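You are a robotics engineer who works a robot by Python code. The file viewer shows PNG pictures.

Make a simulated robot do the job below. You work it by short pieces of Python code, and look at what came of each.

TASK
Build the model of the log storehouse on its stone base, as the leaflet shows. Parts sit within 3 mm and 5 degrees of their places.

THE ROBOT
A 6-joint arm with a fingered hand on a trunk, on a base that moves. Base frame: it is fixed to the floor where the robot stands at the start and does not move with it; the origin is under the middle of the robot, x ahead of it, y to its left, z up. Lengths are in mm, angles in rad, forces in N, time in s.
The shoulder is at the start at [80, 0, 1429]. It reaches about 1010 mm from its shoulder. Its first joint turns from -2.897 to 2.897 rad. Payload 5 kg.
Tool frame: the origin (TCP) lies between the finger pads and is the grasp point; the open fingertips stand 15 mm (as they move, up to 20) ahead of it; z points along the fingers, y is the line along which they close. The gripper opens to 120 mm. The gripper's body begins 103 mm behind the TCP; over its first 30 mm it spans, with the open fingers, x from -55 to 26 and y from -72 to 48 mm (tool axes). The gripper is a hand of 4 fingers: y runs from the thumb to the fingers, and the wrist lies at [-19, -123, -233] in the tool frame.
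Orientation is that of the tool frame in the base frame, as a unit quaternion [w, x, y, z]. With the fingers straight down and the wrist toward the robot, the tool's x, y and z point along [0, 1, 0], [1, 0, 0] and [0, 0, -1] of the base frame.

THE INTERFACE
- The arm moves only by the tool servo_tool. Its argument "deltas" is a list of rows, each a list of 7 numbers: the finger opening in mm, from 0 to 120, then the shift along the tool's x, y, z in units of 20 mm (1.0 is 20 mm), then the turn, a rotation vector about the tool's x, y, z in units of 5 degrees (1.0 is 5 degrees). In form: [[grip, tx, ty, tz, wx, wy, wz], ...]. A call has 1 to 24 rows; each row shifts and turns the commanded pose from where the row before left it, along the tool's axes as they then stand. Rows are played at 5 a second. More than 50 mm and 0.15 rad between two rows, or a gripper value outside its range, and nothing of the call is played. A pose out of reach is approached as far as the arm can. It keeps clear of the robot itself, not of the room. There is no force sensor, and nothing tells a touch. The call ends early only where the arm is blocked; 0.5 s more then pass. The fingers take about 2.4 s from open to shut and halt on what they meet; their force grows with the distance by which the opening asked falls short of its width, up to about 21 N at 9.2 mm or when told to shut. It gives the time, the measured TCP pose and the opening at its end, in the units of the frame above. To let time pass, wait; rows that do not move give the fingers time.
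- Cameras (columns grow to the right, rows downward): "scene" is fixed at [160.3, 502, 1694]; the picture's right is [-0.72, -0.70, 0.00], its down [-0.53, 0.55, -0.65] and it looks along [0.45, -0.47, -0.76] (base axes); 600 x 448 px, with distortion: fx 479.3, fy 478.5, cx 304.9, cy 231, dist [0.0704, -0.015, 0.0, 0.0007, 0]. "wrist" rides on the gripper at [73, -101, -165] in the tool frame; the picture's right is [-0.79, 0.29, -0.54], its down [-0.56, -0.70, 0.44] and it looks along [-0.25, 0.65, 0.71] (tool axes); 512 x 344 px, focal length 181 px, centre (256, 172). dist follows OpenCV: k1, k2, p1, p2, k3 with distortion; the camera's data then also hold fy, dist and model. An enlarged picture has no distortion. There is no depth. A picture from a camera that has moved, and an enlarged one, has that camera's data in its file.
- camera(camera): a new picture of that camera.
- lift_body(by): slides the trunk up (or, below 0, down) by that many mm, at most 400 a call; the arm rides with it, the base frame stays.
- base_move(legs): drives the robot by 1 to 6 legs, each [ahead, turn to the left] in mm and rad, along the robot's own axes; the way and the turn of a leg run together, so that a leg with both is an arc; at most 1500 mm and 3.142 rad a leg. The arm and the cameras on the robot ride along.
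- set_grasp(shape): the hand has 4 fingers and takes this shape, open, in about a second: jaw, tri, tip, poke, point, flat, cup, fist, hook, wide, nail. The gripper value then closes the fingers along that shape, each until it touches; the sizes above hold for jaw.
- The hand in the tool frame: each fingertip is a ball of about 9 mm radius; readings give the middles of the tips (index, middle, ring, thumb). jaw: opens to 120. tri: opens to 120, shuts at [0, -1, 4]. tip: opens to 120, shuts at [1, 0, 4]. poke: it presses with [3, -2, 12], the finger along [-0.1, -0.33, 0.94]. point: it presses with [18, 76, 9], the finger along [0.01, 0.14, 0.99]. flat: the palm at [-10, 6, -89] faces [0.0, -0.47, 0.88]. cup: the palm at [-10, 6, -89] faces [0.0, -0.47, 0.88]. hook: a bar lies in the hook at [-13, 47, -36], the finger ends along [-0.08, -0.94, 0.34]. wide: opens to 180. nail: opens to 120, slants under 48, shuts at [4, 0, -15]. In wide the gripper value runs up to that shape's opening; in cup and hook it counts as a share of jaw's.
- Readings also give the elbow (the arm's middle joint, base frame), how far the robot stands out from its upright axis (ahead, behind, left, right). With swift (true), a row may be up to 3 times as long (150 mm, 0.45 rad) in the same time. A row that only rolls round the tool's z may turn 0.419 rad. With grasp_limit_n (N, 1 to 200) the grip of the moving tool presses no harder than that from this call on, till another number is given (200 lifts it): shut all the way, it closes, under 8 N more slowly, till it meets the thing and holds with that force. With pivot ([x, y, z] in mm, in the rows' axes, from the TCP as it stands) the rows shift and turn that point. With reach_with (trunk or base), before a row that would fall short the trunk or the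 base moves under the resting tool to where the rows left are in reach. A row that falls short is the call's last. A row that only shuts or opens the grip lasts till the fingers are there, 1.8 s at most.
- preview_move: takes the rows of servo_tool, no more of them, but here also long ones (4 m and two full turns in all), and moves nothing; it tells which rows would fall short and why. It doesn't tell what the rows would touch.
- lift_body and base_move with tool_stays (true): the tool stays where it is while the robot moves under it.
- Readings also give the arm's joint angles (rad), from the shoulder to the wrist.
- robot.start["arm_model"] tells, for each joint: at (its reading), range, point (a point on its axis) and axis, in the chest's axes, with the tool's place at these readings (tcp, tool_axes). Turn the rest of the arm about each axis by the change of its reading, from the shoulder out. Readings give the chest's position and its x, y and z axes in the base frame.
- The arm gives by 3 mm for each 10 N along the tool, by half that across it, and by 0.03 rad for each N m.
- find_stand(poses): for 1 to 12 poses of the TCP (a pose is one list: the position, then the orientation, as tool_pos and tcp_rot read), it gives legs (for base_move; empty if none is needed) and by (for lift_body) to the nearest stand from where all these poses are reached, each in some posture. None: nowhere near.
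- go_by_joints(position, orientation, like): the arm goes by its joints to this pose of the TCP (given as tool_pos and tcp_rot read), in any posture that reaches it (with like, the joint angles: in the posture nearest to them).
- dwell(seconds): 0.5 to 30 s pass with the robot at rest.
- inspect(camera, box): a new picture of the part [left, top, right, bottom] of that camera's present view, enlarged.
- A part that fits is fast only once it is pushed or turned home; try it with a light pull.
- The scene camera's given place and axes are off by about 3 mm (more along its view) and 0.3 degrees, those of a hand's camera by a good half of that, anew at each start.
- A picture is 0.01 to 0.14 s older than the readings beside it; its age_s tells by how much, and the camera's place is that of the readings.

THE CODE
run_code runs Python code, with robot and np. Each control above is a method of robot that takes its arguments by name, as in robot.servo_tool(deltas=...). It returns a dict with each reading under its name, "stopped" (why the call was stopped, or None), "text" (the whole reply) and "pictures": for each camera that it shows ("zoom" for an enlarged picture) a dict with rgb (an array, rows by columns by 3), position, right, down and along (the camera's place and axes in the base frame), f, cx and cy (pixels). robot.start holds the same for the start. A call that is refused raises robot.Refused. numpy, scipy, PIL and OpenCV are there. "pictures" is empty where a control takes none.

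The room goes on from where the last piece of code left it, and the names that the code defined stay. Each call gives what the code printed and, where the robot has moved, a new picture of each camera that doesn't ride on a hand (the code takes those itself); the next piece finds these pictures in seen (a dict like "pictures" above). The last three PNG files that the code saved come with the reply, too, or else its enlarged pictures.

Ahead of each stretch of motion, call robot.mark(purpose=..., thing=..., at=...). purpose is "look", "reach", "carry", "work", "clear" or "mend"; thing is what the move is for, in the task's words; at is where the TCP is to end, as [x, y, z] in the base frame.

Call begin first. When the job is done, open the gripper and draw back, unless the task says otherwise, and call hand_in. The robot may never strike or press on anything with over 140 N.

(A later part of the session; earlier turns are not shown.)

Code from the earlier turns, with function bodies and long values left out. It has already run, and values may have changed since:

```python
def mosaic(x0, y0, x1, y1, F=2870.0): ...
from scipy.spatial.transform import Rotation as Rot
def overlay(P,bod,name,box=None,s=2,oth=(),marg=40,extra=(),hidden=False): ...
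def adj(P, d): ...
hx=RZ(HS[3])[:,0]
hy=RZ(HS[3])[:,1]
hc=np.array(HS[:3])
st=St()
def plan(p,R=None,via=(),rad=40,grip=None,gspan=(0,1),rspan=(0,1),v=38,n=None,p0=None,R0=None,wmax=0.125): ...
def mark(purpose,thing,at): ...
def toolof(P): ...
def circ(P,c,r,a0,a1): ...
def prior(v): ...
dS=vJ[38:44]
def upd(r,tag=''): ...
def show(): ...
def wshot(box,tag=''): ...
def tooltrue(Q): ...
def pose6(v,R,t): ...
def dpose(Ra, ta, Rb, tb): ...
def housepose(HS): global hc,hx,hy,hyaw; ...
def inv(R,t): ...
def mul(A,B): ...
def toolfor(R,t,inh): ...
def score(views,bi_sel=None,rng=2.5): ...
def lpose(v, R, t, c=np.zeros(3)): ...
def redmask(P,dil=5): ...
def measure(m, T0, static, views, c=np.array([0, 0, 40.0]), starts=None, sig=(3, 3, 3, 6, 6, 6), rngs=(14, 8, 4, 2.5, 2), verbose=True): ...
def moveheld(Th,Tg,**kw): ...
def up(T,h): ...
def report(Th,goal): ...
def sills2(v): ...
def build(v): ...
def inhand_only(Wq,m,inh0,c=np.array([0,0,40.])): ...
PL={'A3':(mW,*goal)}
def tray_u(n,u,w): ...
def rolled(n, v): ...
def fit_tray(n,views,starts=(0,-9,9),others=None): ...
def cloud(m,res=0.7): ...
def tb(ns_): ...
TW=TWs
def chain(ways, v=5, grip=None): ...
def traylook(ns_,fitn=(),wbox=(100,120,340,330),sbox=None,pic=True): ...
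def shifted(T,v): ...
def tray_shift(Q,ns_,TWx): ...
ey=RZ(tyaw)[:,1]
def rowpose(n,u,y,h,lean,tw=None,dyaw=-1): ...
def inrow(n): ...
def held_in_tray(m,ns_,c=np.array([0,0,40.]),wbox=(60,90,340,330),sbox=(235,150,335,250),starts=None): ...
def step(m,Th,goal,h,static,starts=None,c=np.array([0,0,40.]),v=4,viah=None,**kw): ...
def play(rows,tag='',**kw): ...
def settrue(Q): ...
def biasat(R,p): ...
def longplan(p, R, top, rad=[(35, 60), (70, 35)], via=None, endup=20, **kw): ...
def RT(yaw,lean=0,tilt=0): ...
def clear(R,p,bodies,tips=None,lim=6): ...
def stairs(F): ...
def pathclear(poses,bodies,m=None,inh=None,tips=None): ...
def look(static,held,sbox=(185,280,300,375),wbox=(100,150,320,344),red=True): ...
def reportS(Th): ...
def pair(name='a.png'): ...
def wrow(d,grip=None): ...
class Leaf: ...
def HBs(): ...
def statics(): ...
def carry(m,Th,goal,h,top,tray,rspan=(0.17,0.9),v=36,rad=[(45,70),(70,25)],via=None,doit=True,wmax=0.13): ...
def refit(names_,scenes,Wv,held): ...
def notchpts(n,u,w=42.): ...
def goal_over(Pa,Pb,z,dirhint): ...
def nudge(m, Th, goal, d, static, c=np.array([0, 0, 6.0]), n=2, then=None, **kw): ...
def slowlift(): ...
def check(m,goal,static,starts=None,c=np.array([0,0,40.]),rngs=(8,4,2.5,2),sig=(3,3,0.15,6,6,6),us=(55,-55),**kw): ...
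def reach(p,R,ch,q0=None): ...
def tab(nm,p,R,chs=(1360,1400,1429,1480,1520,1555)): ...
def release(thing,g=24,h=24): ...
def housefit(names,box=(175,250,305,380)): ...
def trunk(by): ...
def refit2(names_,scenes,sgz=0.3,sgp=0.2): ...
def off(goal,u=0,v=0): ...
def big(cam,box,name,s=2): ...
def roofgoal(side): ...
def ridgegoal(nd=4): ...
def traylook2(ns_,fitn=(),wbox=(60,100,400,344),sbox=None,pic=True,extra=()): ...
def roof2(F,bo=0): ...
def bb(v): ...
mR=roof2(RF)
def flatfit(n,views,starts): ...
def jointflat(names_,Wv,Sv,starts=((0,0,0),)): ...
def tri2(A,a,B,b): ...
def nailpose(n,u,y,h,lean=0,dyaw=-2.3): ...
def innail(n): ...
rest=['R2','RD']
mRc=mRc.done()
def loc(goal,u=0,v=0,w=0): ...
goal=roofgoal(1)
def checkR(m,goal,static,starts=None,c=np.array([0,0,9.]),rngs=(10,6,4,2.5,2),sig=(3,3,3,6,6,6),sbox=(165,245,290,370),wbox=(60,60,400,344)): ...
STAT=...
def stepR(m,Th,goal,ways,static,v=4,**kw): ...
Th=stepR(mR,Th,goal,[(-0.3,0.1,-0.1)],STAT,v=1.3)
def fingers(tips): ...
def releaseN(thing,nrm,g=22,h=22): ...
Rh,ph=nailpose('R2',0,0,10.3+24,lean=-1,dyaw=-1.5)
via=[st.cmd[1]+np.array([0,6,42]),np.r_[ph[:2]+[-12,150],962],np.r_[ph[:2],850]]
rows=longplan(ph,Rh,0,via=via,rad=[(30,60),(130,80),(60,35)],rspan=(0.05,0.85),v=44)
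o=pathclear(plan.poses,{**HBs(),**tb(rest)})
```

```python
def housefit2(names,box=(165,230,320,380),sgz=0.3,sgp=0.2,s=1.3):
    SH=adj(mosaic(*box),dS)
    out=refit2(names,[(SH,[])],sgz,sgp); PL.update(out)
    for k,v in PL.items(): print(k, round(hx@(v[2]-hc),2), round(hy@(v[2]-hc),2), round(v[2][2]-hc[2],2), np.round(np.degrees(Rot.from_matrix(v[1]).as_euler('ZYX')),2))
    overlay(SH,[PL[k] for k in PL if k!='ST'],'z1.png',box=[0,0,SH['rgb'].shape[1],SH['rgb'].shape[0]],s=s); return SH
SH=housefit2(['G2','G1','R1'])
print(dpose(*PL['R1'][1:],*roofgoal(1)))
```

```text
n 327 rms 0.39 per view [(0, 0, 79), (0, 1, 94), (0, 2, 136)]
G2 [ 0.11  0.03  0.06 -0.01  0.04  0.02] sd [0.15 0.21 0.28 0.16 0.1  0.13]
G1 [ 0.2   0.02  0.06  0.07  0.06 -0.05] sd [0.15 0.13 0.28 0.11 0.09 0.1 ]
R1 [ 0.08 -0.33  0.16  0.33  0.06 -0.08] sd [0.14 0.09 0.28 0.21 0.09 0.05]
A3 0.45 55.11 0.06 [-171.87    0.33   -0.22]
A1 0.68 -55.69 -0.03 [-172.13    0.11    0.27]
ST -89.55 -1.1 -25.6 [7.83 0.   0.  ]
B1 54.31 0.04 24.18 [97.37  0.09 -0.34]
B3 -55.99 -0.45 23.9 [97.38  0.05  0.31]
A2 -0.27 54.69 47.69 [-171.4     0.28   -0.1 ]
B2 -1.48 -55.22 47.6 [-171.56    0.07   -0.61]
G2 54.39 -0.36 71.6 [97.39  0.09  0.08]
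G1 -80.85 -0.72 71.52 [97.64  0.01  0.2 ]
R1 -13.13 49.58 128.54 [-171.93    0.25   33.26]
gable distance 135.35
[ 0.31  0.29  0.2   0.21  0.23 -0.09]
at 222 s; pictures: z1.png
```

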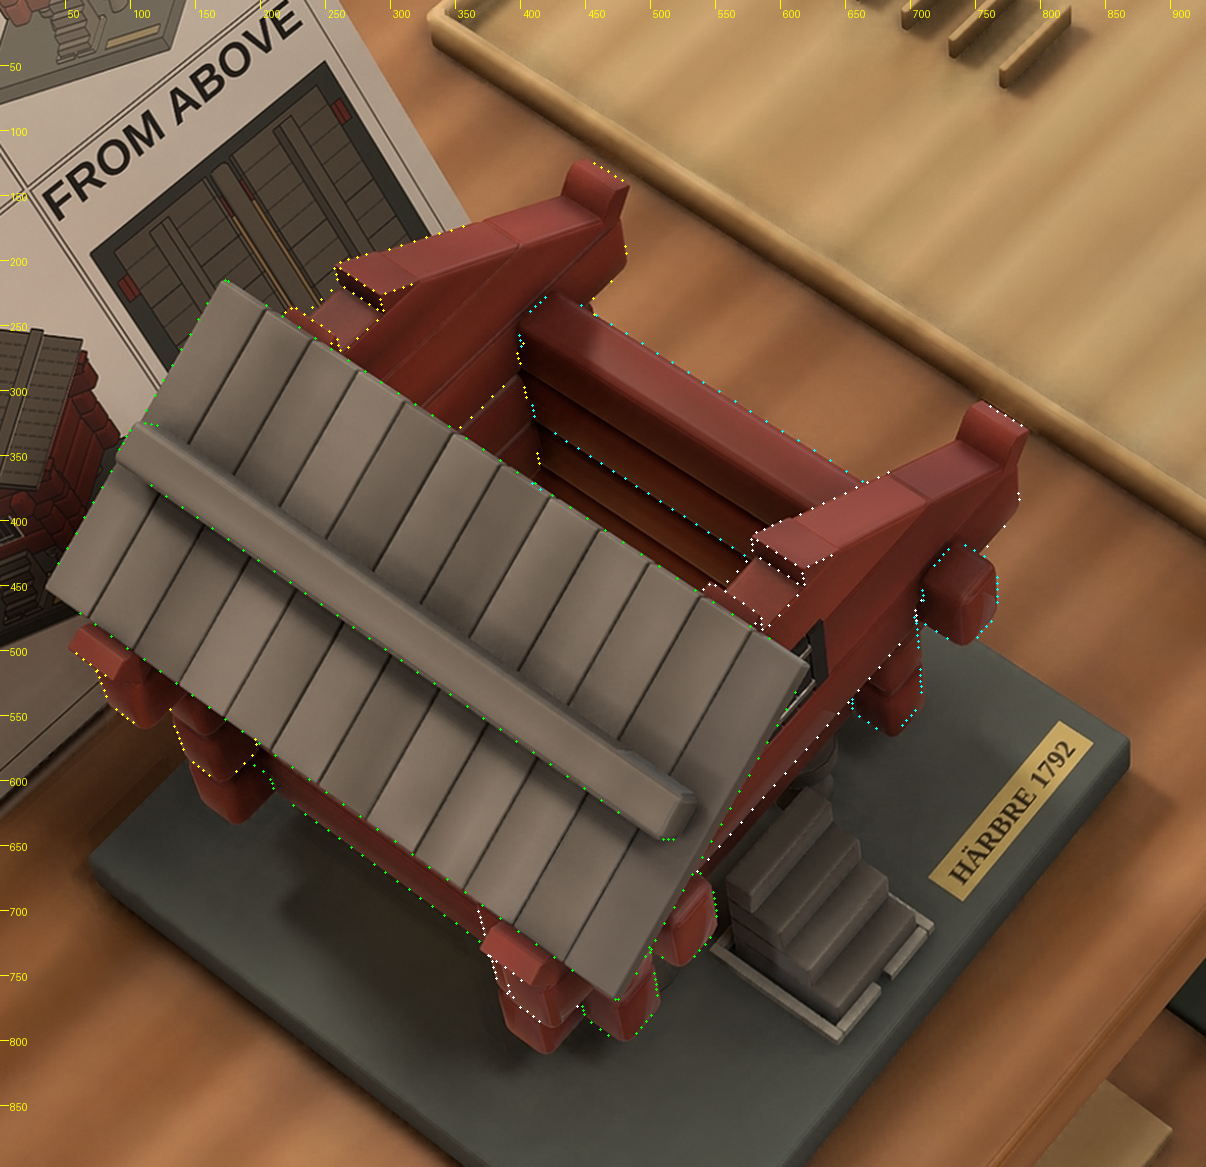

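```python
R,p=nailpose('R2',1.8,-0.9,10.8,lean=-0.8,dyaw=-1.5)
play(chain([(R,p+[0,0,16]),(R,p+[0,0,4]),(R,p)],v=6.6),'down')
Wv=traylook2(rest,pic=False); print(innail('R2'))
tips=np.array(st.r['fingertips'])@st.R.T+st.p; print((tips-TW['R2'][1])@TW['R2'][0])
big('scene',[345,170,400,225],'a.png',1.8)
```

```text
t 223.0 p [ 662.03 -272.29  763.81] read-cam [-0.03 -0.71 -1.11] zyx [ 5.63 -1.04 -0.08] grip 22.5 tips [[3.9, 20.0, -14.8], [-10.2, -5.9, -56.2], [-32.5, -8.3, -64.1], [2.8, -21.3, -17.3]] q [0.672, 0.353, 0.0, 0.93, 0.597, -0.862, -1.066] chest [71.8, -0.5, 1496.4]
cam-chain [-4.43 -3.83  7.21] [-0.28 -0.17 -0.02]
tile (344, 512, 3) 1087.9 -352.3 -688.4 314.6666666666667 286.6666666666667
n 116 rms 0.38 per view [(0, 0, 78), (0, 1, 32)]
cam [ 0.48 -0.96 -0.05 -1.15 -1.62 -0.02] [0.25 0.24 0.09 1.24 1.21 0.85]
visual-chain [-3.98 -3.47  7.7 ] [-0.24 -0.06 -0.01]
tool vs commanded [ 1.16 -2.93  0.63] [-0.02 -0.13  0.31]
[-1.24 -0.16 11.42]
[[ -1.99 -21.45  10.57]
 [-15.51   5.41  51.56]
 [-37.75   8.4   59.43]
 [ -2.23  19.9   12.4 ]]
at 223 s; pictures: scene, a.png
```

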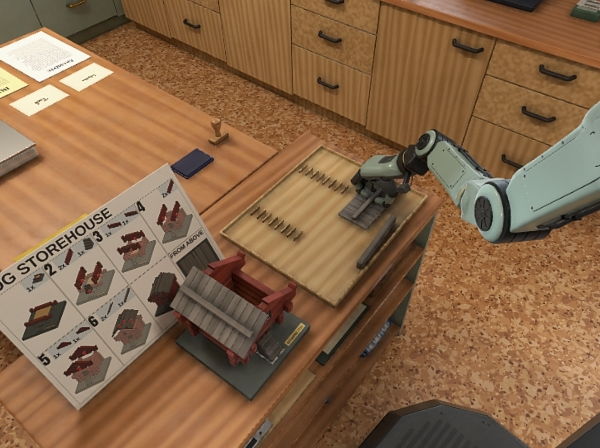

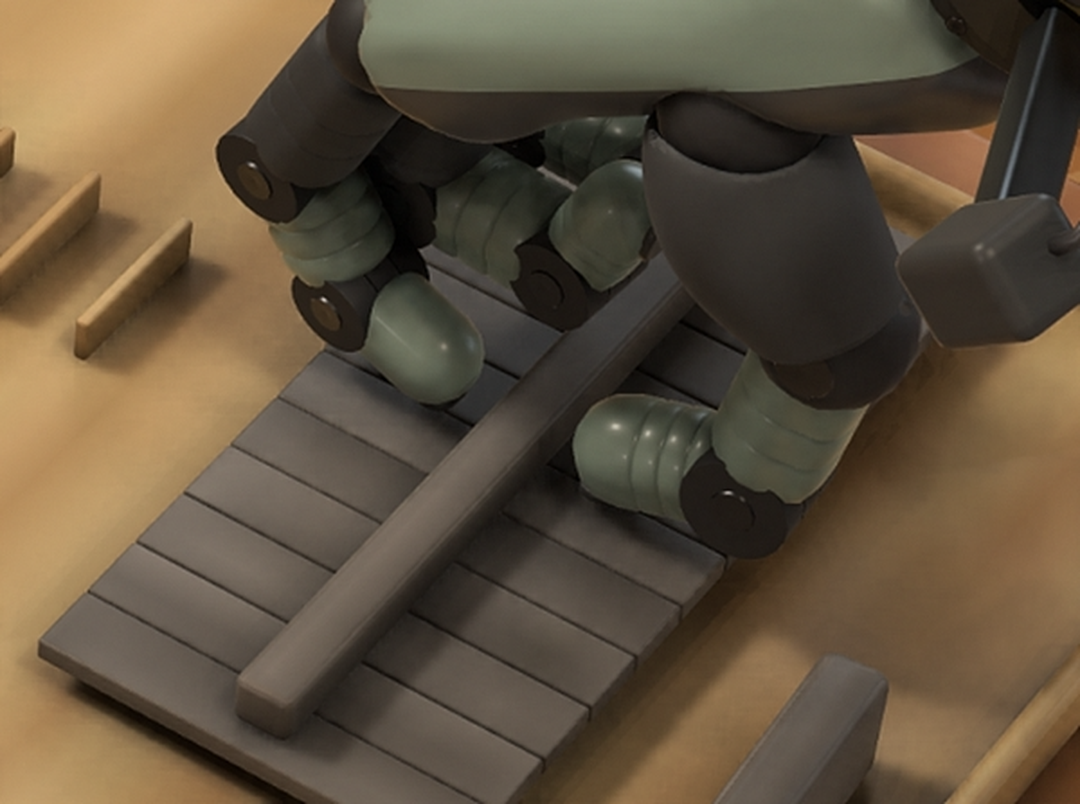

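```python
d=ey*0.7+np.array([0,0,-2.1])
play([[22,*(st.R.T@d/20),0,0,0],[0,0,0,0,0,0,0],[0,0,0,0,0,0,0]],'close',grasp_limit_n=7)
st.p,st.R=tooltrue(Wv); st.p=st.p+d
st.inh=mul(inv(st.R,st.p),TW['R2'])
tp=np.array(st.r['fingertips']); gap=tp[0,1]-tp[3,1]; print('gap',gap)
goal=roofgoal(-1)
if 23.5<gap<27.5:
    mark('carry','second roof plate (step 6)',toolfor(*goal,st.inh)[1])
    slowlift(); st.R,st.p=st.pred
    rest=['RD']
    Wv=traylook2(rest,pic=False)
    Sv=adj(mosaic(325,155,415,245),dS); Sv['k']=1.2
    T0=mul((st.R,st.p),st.inh)
    Th=measure(mR,T0,[],[Sv,Wv],c=np.array([0,0,9.]),rngs=(12,6,4,2.5,2),starts=[[0,1,0,a,0,b] for a in (0,4) for b in (-2,0,2)])
    print('vs tray',dpose(*Th,*TW['R2']),'in hand',dpose(*mul(inv(st.R,st.p),Th),*st.inh))
    tips=np.array(st.r['fingertips'])@st.R.T+st.p; print((tips-Th[1])@Th[0])
    overlay(Wv,[(mR,*Th)],'t2.png',s=0.9); overlay(Sv,[(mR,*Th)],'t1.png',s=1.5); pair()
```

```text
t 224.9 p [ 661.56 -271.37  761.76] read-cam [ 1.24 -1.43  1.24] zyx [ 5.68 -1.09 -0.12] grip 7.1 tips [[4.8, 11.8, -15.2], [-10.8, -4.1, -63.5], [-33.1, -7.8, -73.0], [2.7, -16.5, -17.6]] q [0.67, 0.354, 0.0, 0.92, 0.6, -0.855, -1.07] chest [71.6, -0.3, 1496.4]
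cam-chain [-4.81 -3.62  7.26] [-0.31 -0.23  0.03]
gap 28.3
gable distance 134.9
at 225 s; pictures: scene
```

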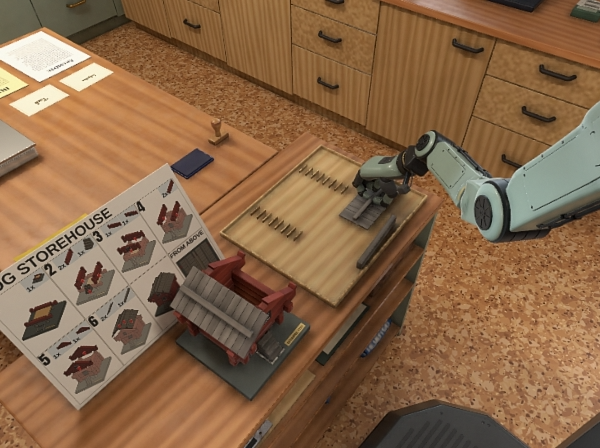

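```python
big('scene',[345,170,400,225],'z1.png',1.8)
big('wrist',[205,160,305,260],'z2.png',2.2)
```

```text
at 225 s; pictures: z1.png, z2.png
```

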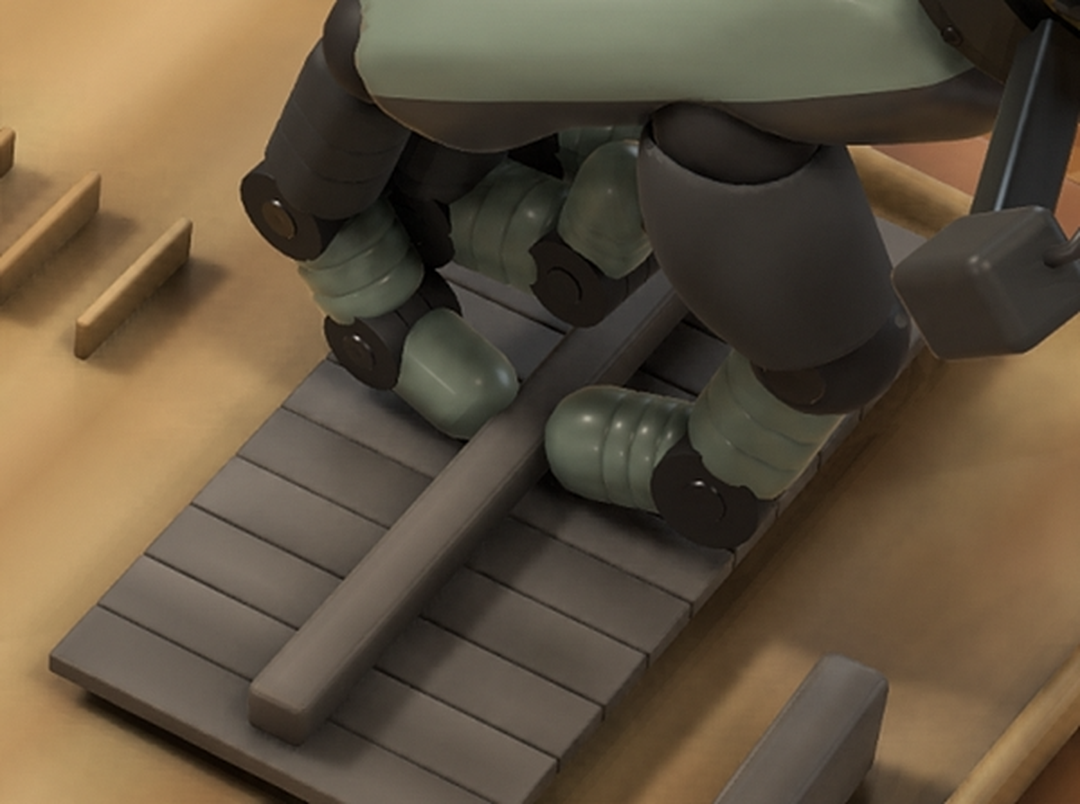

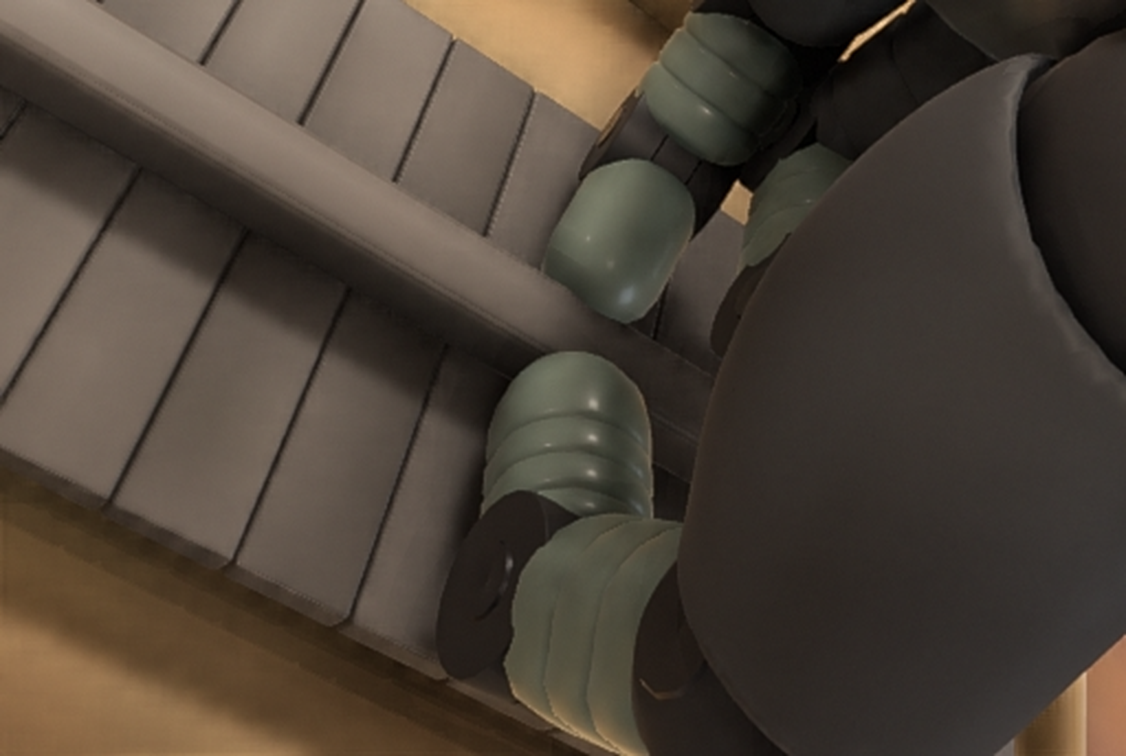

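```python
mark('carry','second roof plate (step 6)',toolfor(*goal,st.inh)[1])
slowlift(); st.R,st.p=st.pred
rest=['RD']
Wv=traylook2(rest,pic=False)
Sv=adj(mosaic(325,155,415,245),dS); Sv['k']=1.2
T0=mul((st.R,st.p),st.inh)
Th=measure(mR,T0,[],[Sv,Wv],c=np.array([0,0,9.]),rngs=(12,6,4,2.5,2),starts=[[0,1,0,a,0,b] for a in (0,4) for b in (-2,0,2,4)])
print('vs tray',dpose(*Th,*TW['R2']),'in hand',dpose(*mul(inv(st.R,st.p),Th),*st.inh))
tips=np.array(st.r['fingertips'])@st.R.T+st.p; print((tips-Th[1])@Th[0])
overlay(Wv,[(mR,*Th)],'t2.png',s=0.9); overlay(Sv,[(mR,*Th)],'t1.png',s=1.5); pair()
```

```text
t 226.0 p [ 662.94 -270.77  776.5 ] read-cam [ 2.06 -0.53 -1.6 ] zyx [ 5.65 -1.05 -0.2 ] grip 6.6 tips [[5.0, 11.1, -14.4], [-10.7, -2.8, -69.1], [-33.2, -5.7, -78.0], [3.2, -15.6, -16.5]] q [0.667, 0.335, 0.0, 0.995, 0.574, -0.897, -1.026] chest [71.7, -0.5, 1496.4]
cam-chain [-3.45 -2.96  7.  ] [-0.39 -0.2   0.  ]
tile (344, 512, 3) 1087.9 -352.3 -688.4 314.6666666666667 286.6666666666667
n 38 rms 0.37 per view [(0, 0, 32)]
cam [-0.25 -0.59  0.31 -1.05  1.22  2.73] [0.46 0.49 0.93 2.48 2.58 2.11]
visual-chain [-3.07 -2.68  6.92] [-0.35 -0.22 -0.17]
tool vs commanded [ 0.93  0.73 -0.78] [-0.11 -0.17 -0.16]
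   [0.7  1.37 0.18 3.02 0.2  2.39] 163.7 231
   [0.7  1.37 0.18 3.02 0.2  2.39] 163.7 231
   [0.7  1.37 0.18 3.02 0.2  2.39] 163.7 231
   [0.7  1.37 0.18 3.02 0.2  2.39] 163.7 231
   [0.7  1.37 0.18 3.02 0.2  2.39] 163.7 231
   [0.7  1.37 0.18 3.02 0.2  2.39] 163.7 231
   [0.7  1.37 0.18 3.02 0.2  2.39] 163.7 231
   [0.7  1.37 0.18 3.02 0.2  2.39] 163.7 231
sd [0.04 0.06 0.1  0.13 0.08 0.05]
vs tray [ 1.3   0.84 14.39  2.87  0.33  2.22] in hand [0.66 1.85 0.2  3.02 0.2  2.39]
[[ -1.29 -13.96   8.48]
 [-16.13   4.62  62.01]
 [-38.42   9.53  70.58]
 [ -1.42  12.88   8.73]]
at 226 s; pictures: scene, a.png
```

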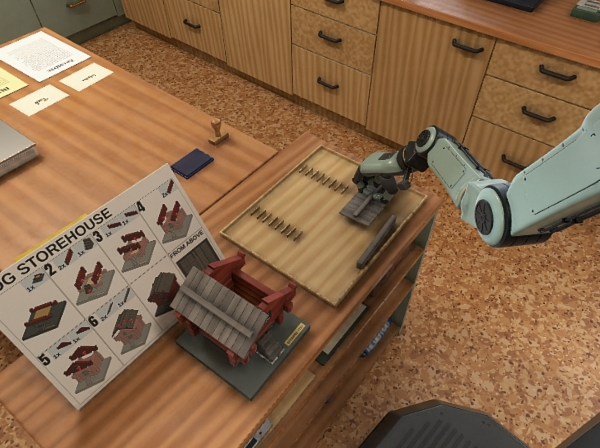

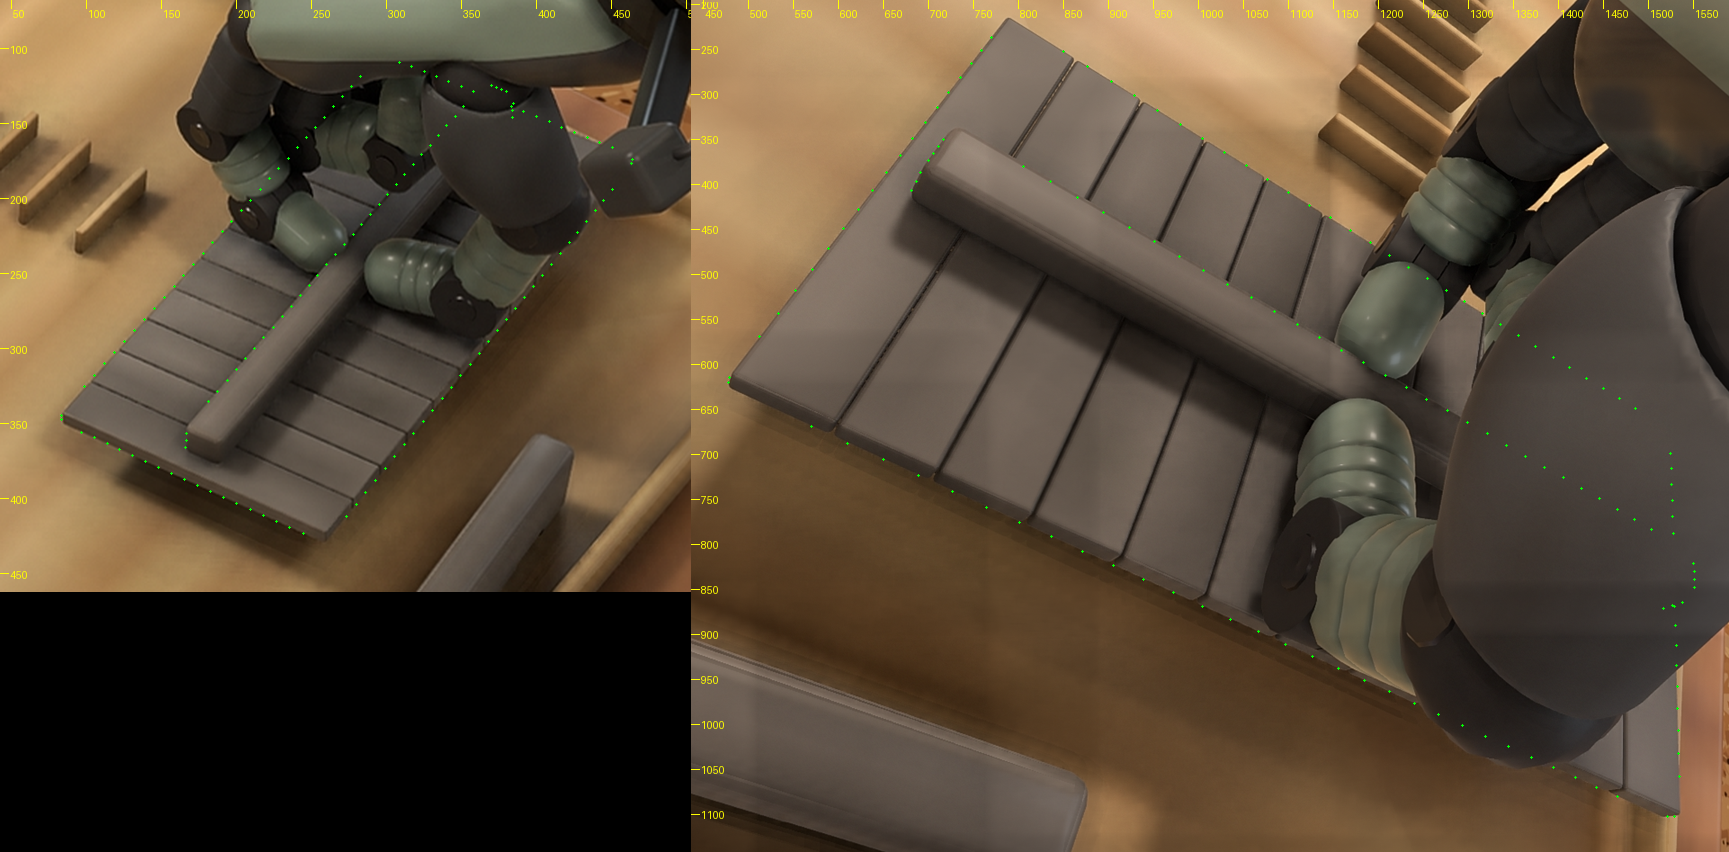

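```python
Thp=lpose(np.array([0.5,0,0,-0.5,0,-2.8]),*Th,np.array([0,0,9.])); inh=mul(inv(st.R,st.p),Thp)
Rh,ph=toolfor(*loc(goal,0,-3,19),inh); print(ph)
b2=np.array([-1.0,-1.5,4.5])
st.bias.append((st.r['time_s'],ph.copy(),Rh.copy(),b2,np.radians([-0.2,-0.15,0])))
nrm=goal[0][:,2]
via=[st.cmd[1]+np.array([0,8,110]),ph+nrm*48+[0,-25,0]]
rows=longplan(ph,Rh,0,via=via,rad=[(80,90),(90,45)],rspan=(0.1,0.88),v=36,wmax=0.125); n=len(plan.poses)
b=st.p-st.cmd[1]; b2=biasat(Rh,ph)[0]; st.bias.pop()
poses=[(p_+b+(b2-b)*(i+1)/n,R_) for i,(p_,R_) in enumerate(plan.poses)]
for i,q in enumerate(poses): print(i,q[0].round(0),pathclear([q],{**HBs(),**tb(rest)},mRc,inh))
o=pathclear(poses[:-2],{**HBs(),**tb(rest)},mRc,inh)
if min(o.values(),default=99)>12 and n<=24:
    play(rows,'carry'); st.pred=st.next; st.inh=inh
    STAT=statics()
    KR2=dict(sbox=(190,225,315,345))
    Th=checkR(mR,goal,STAT,starts=[[0,0,0,a,0,b] for a in (-3,0,3) for b in (-2,2)],**KR2)
```

```text
[621.21 182.47 937.86]
24 every row is in reach bias [-0.92 -1.48  4.34]
0 [ 663. -270.  784.] {}
1 [ 664. -269.  796.] {}
2 [ 664. -268.  811.] {}
3 [ 663. -264.  830.] {}
4 [ 663. -257.  850.] {}
5 [ 662. -243.  870.] {}
6 [ 660. -224.  887.] {}
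7 [ 657. -199.  900.] {}
8 [ 654. -171.  908.] {}
9 [ 651. -141.  916.] {}
10 [ 648. -111.  923.] {}
11 [645. -80. 931.] {}
12 [642. -50. 938.] {}
13 [639. -19. 946.] {}
14 [636.  10. 953.] {}
15 [633.  39. 960.] {}
16 [630.  66. 966.] {}
17 [628.  92. 970.] {}
18 [625. 116. 970.] {}
19 [624. 137. 967.] {}
20 [622. 155. 960.] {}
21 [622. 167. 951.] {'part-G2': 23.8, 'part-G1': 23.8}
22 [621. 176. 943.] {'part-G2': 14.6, 'part-G1': 14.9}
23 [621. 182. 938.] {'part-G2': 11.0, 'part-G1': 11.4}
t 231.3 p [624.6  181.62 937.55] read-cam [-3.3   0.08 -1.25] zyx [ 97.07 -36.29   0.61] grip 7.4 tips [[5.0, 11.1, -15.5], [-10.7, -2.8, -69.1], [-33.0, -4.4, -77.9], [3.6, -16.4, -17.4]] q [0.101, 0.394, 0.0, 1.044, 1.246, -1.751, -1.758] chest [71.7, -0.3, 1496.4]
cam-chain [ 2.47 -2.33  4.02] [-0.28 -0.26 -0.09]
tile (344, 512, 3) 1087.9 -352.3 -688.4 314.6666666666667 286.6666666666667
wrist fit 152 221 [-2.07 -1.43  2.4   1.68  1.77 -0.9 ] sd [0.33 0.2  0.21 0.98 1.13 0.87]
visual-chain [0.41 0.46 3.92] [-0.15 -0.33 -0.1 ]
tool vs commanded [ 1.32  1.94 -0.42] [ 0.05 -0.18 -0.1 ]
   [-0.16  0.23  0.55  0.28 -0.44  0.09] 157.0 233
   [-0.16  0.23  0.55  0.28 -0.44  0.09] 157.0 233
   [-0.16  0.23  0.55  0.28 -0.44  0.08] 157.0 233
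   [-0.16  0.23  0.55  0.28 -0.44  0.09] 157.0 233
   [-0.16  0.23  0.55  0.28 -0.44  0.09] 157.0 233
   [-0.16  0.24  0.55  0.29 -0.44  0.07] 156.7 233
sd [0.05 0.04 0.05 0.08 0.05 0.05]
held vs goal [-1.64 -3.95 18.23  0.26 -0.23  0.11] in hand change [-0.09  0.28  0.55  0.28 -0.44  0.09]
  corner 67.5 -44 [-1.56 -3.82 18.3 ]
  corner 67.5 44 [-1.72 -3.82 18.69]
  corner -67.5 -44 [-1.56 -4.07 17.76]
  corner -67.5 44 [-1.72 -4.07 18.16]
at 231 s; pictures: scene, a.png
```

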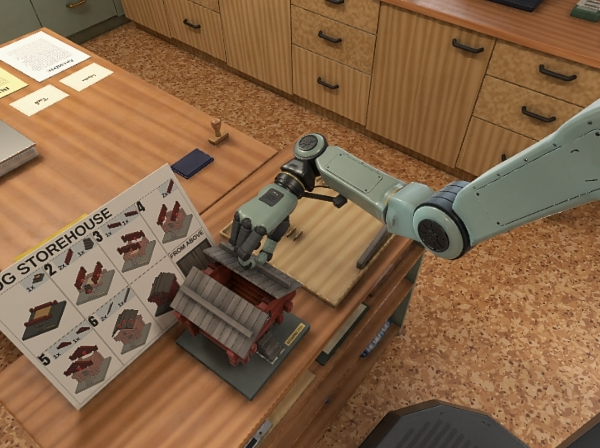

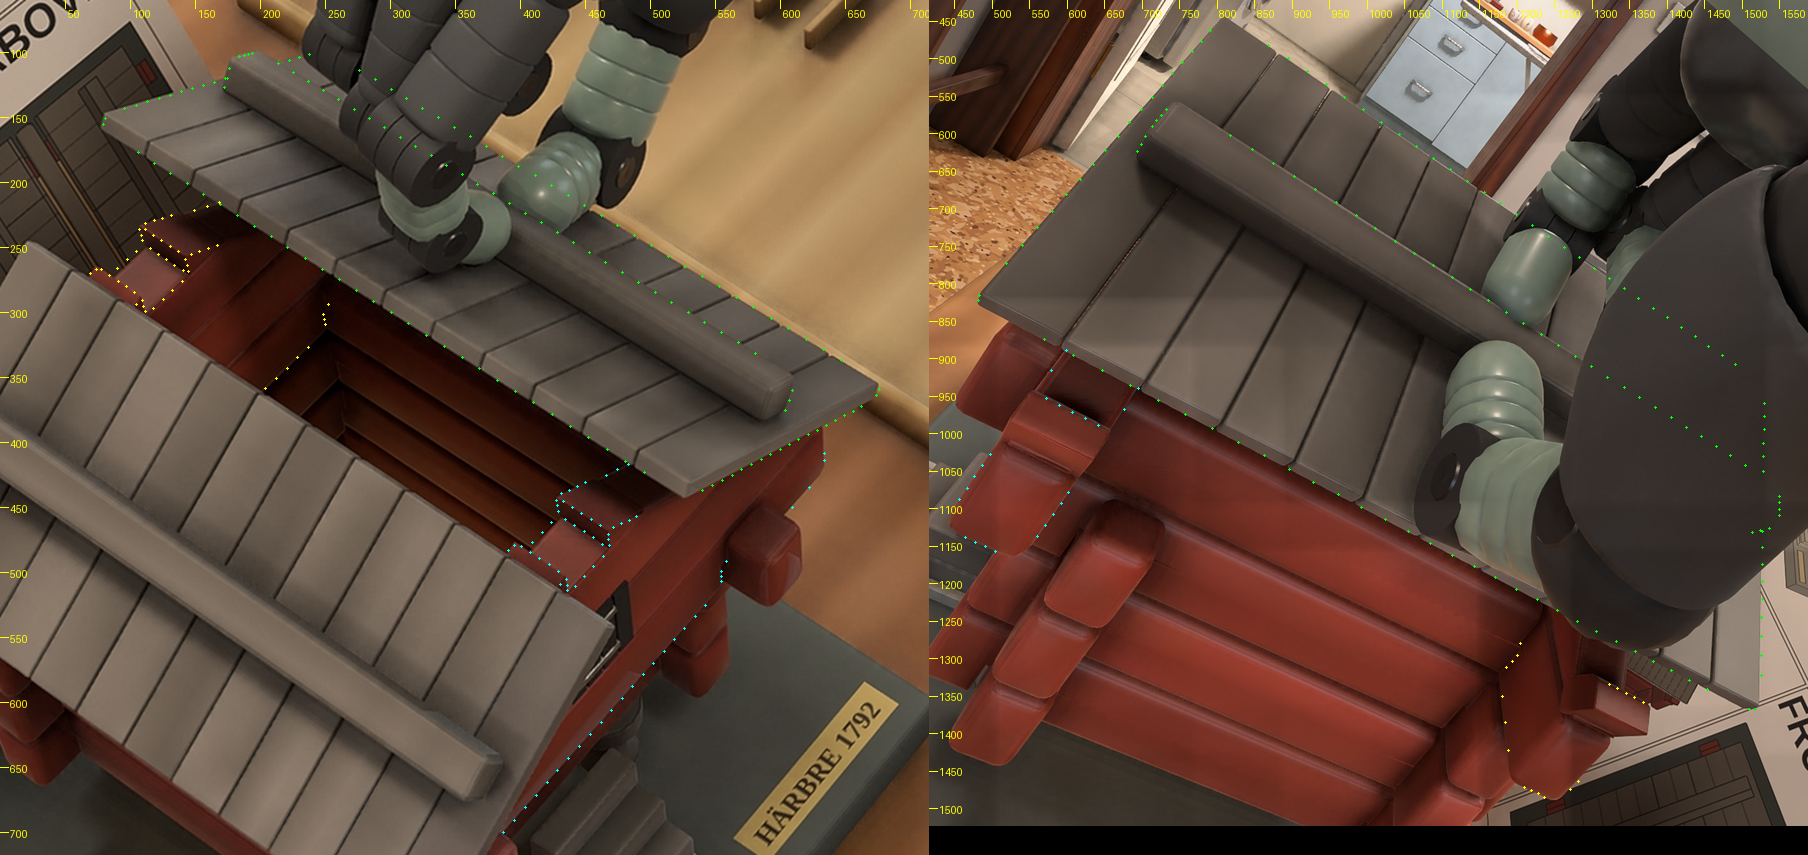

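```python
Th=stepR(mR,Th,goal,[(-0.8,-2.3,8.8)],STAT,v=4,**KR2)
```

```text
t 232.1 p [621.24 185.82 927.43] read-cam [-2.34 -0.32  0.07] zyx [ 97.01 -36.57   0.11] grip 7.4 tips [[5.0, 11.1, -15.5], [-10.7, -2.8, -69.1], [-33.0, -4.4, -77.9], [3.6, -16.4, -17.4]] q [0.096, 0.382, 0.0, 1.03, 1.25, -1.73, -1.784] chest [71.6, -0.3, 1496.4]
cam-chain [ 0.48 -1.75  2.65] [-0.23 -0.53 -0.24]
tile (344, 512, 3) 1087.9 -352.3 -688.4 314.6666666666667 286.6666666666667
wrist fit 154 219 [-1.3  -1.92  1.36  2.93  3.82 -2.  ] sd [0.32 0.2  0.23 1.06 1.14 0.88]
visual-chain [-1.15  0.27  4.05] [ 0.02 -0.69 -0.29]
tool vs commanded [-1.61 -0.17  0.15] [ 0.17 -0.36 -0.19]
   [ 0.   -0.06 -0.21  0.11 -0.06 -0.02] 158.6 233
sd [0.05 0.04 0.05 0.08 0.05 0.05]
held vs goal [ 0.88 -2.45  8.63 -0.01  0.36  0.03] in hand change [ 0.01 -0.04 -0.21  0.11 -0.06 -0.02]
  corner 67.5 -44 [ 0.9  -2.41  8.22]
  corner 67.5 44 [ 0.85 -2.41  8.21]
  corner -67.5 -44 [ 0.9  -2.49  9.06]
  corner -67.5 44 [ 0.85 -2.49  9.05]
at 232 s; pictures: scene, a.png
```

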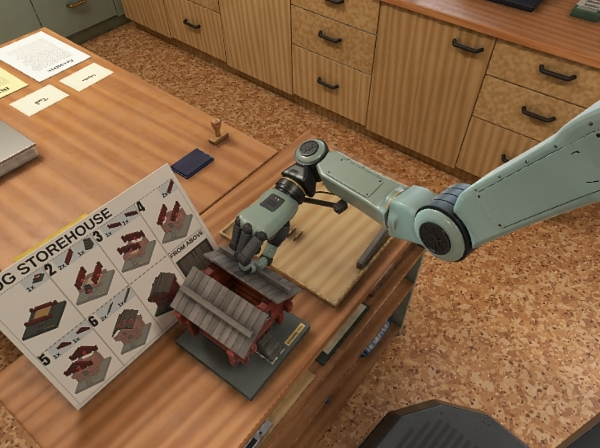

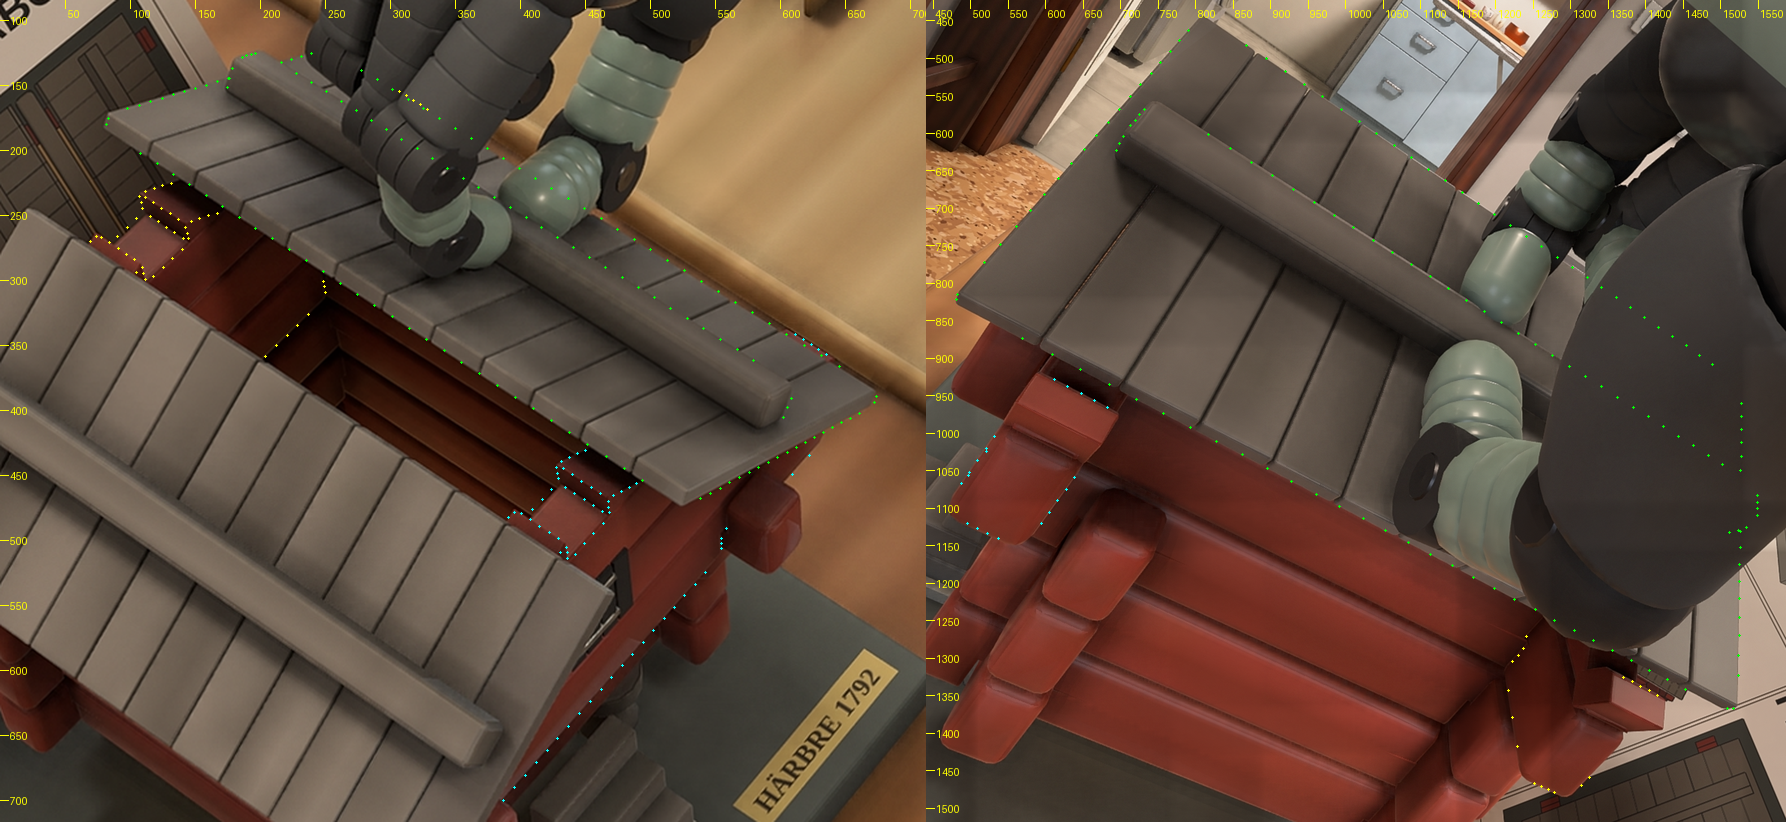

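```python
Th=stepR(mR,Th,goal,[(0.1,-2.0,7.0),(0.1,-1.4,1.8)],STAT,v=3,**KR2)
```

```text
t 233.1 p [620.5  190.06 919.68] read-cam [-2.3  -2.56  1.22] zyx [ 96.81 -36.74   0.87] grip 6.8 tips [[5.0, 11.1, -15.5], [-10.7, -2.8, -69.1], [-33.0, -4.4, -77.9], [3.1, -15.4, -16.8]] q [0.091, 0.396, 0.0, 0.983, 1.246, -1.723, -1.806] chest [71.7, -0.2, 1496.4]
cam-chain [-0.51 -0.42  1.24] [-0.08 -0.21 -0.15]
tile (344, 512, 3) 1087.9 -352.3 -688.4 314.6666666666667 286.6666666666667
wrist fit 150 217 [-0.55 -1.7  -0.12  3.21  3.74 -3.56] sd [0.26 0.17 0.17 0.87 1.1  0.72]
visual-chain [-1.58  0.12  3.28] [ 0.16 -0.46 -0.17]
tool vs commanded [-0.53 -0.15 -0.78] [0.14 0.23 0.12]
   [-0.13  0.04 -0.07 -0.28 -0.3   0.59] 161.4 227
sd [0.04 0.05 0.05 0.07 0.05 0.06]
held vs goal [ 0.53 -0.89  1.13 -0.46 -0.54  0.58] in hand change [-0.08  0.   -0.07 -0.28 -0.3   0.59]
  corner 67.5 -44 [ 0.96 -0.21  2.12]
  corner 67.5 44 [ 0.09 -0.22  1.41]
  corner -67.5 -44 [ 0.98 -1.57  0.85]
  corner -67.5 44 [ 0.1  -1.58  0.15]
at 233 s; pictures: scene, a.png
```

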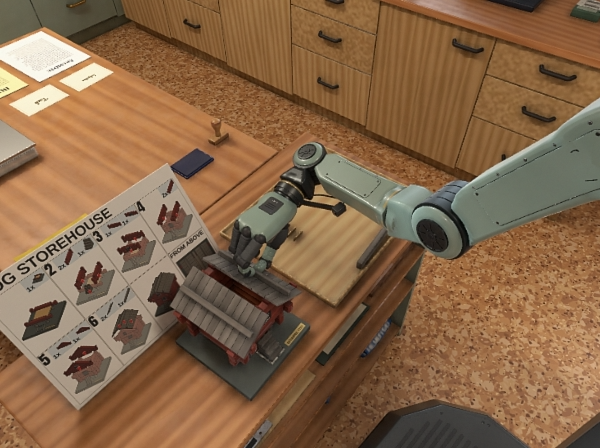

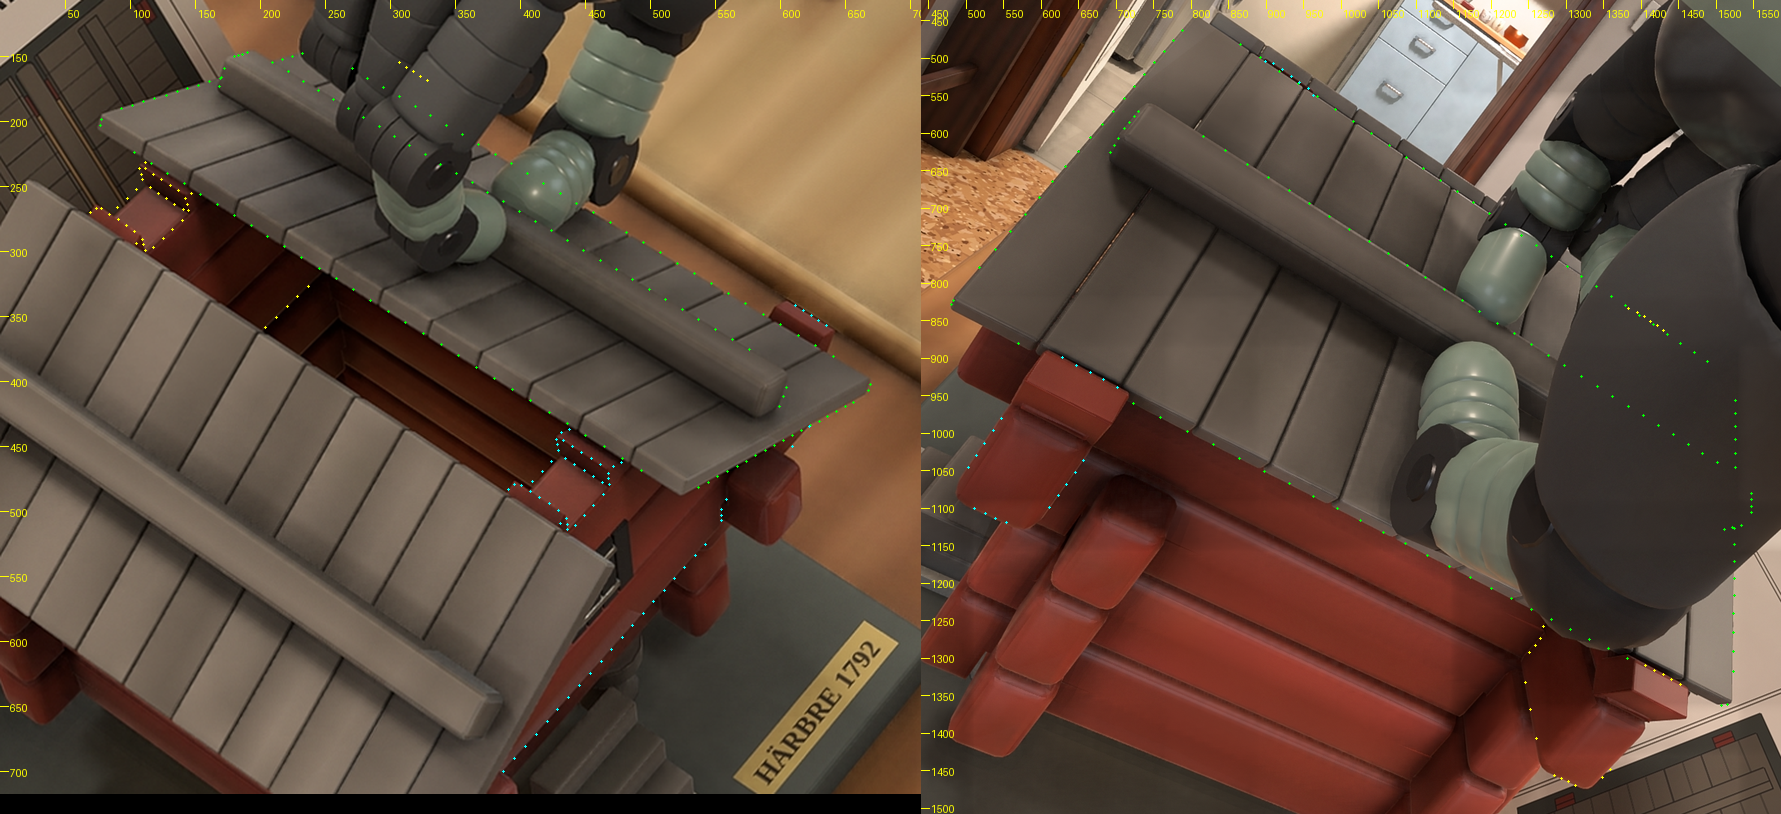

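```python
Th=stepR(mR,Th,goal,[(0.0,-0.1,-0.1)],STAT,v=1.0,**KR2)
```

```text
t 233.8 p [622.12 188.89 919.42] read-cam [-2.22 -1.09  0.88] zyx [ 96.57 -36.3    0.37] grip 6.8 tips [[5.0, 11.1, -15.5], [-10.7, -2.8, -69.1], [-33.0, -4.4, -77.9], [3.1, -15.4, -16.8]] q [0.093, 0.389, 0.0, 0.997, 1.243, -1.716, -1.803] chest [71.5, -0.1, 1496.4]
cam-chain [ 0.47 -1.58  2.49] [-0.04 -0.46  0.09]
tile (344, 512, 3) 1087.9 -352.3 -688.4 314.6666666666667 286.6666666666667
wrist fit 154 223 [-1.61 -2.46  0.65  1.14  1.9  -2.64] sd [0.28 0.19 0.18 0.93 1.13 0.75]
visual-chain [-1.9  -0.27  3.77] [ 0.06 -0.63  0.07]
tool vs commanded [-0.32 -0.39  0.48] [-0.11 -0.17  0.24]
   [-0.04  0.02  0.3  -0.08 -0.01 -0.25] 167.0 226
sd [0.04 0.05 0.05 0.07 0.04 0.05]
held vs goal [ 0.32 -0.06  0.81  0.05 -0.01  0.04] in hand change [-0.04  0.    0.3  -0.08 -0.01 -0.25]
  corner 67.5 -44 [ 0.35 -0.01  0.78]
  corner 67.5 44 [ 0.29 -0.01  0.86]
  corner -67.5 -44 [ 0.35 -0.1   0.75]
  corner -67.5 44 [ 0.29 -0.1   0.83]
at 234 s; pictures: scene, a.png
```

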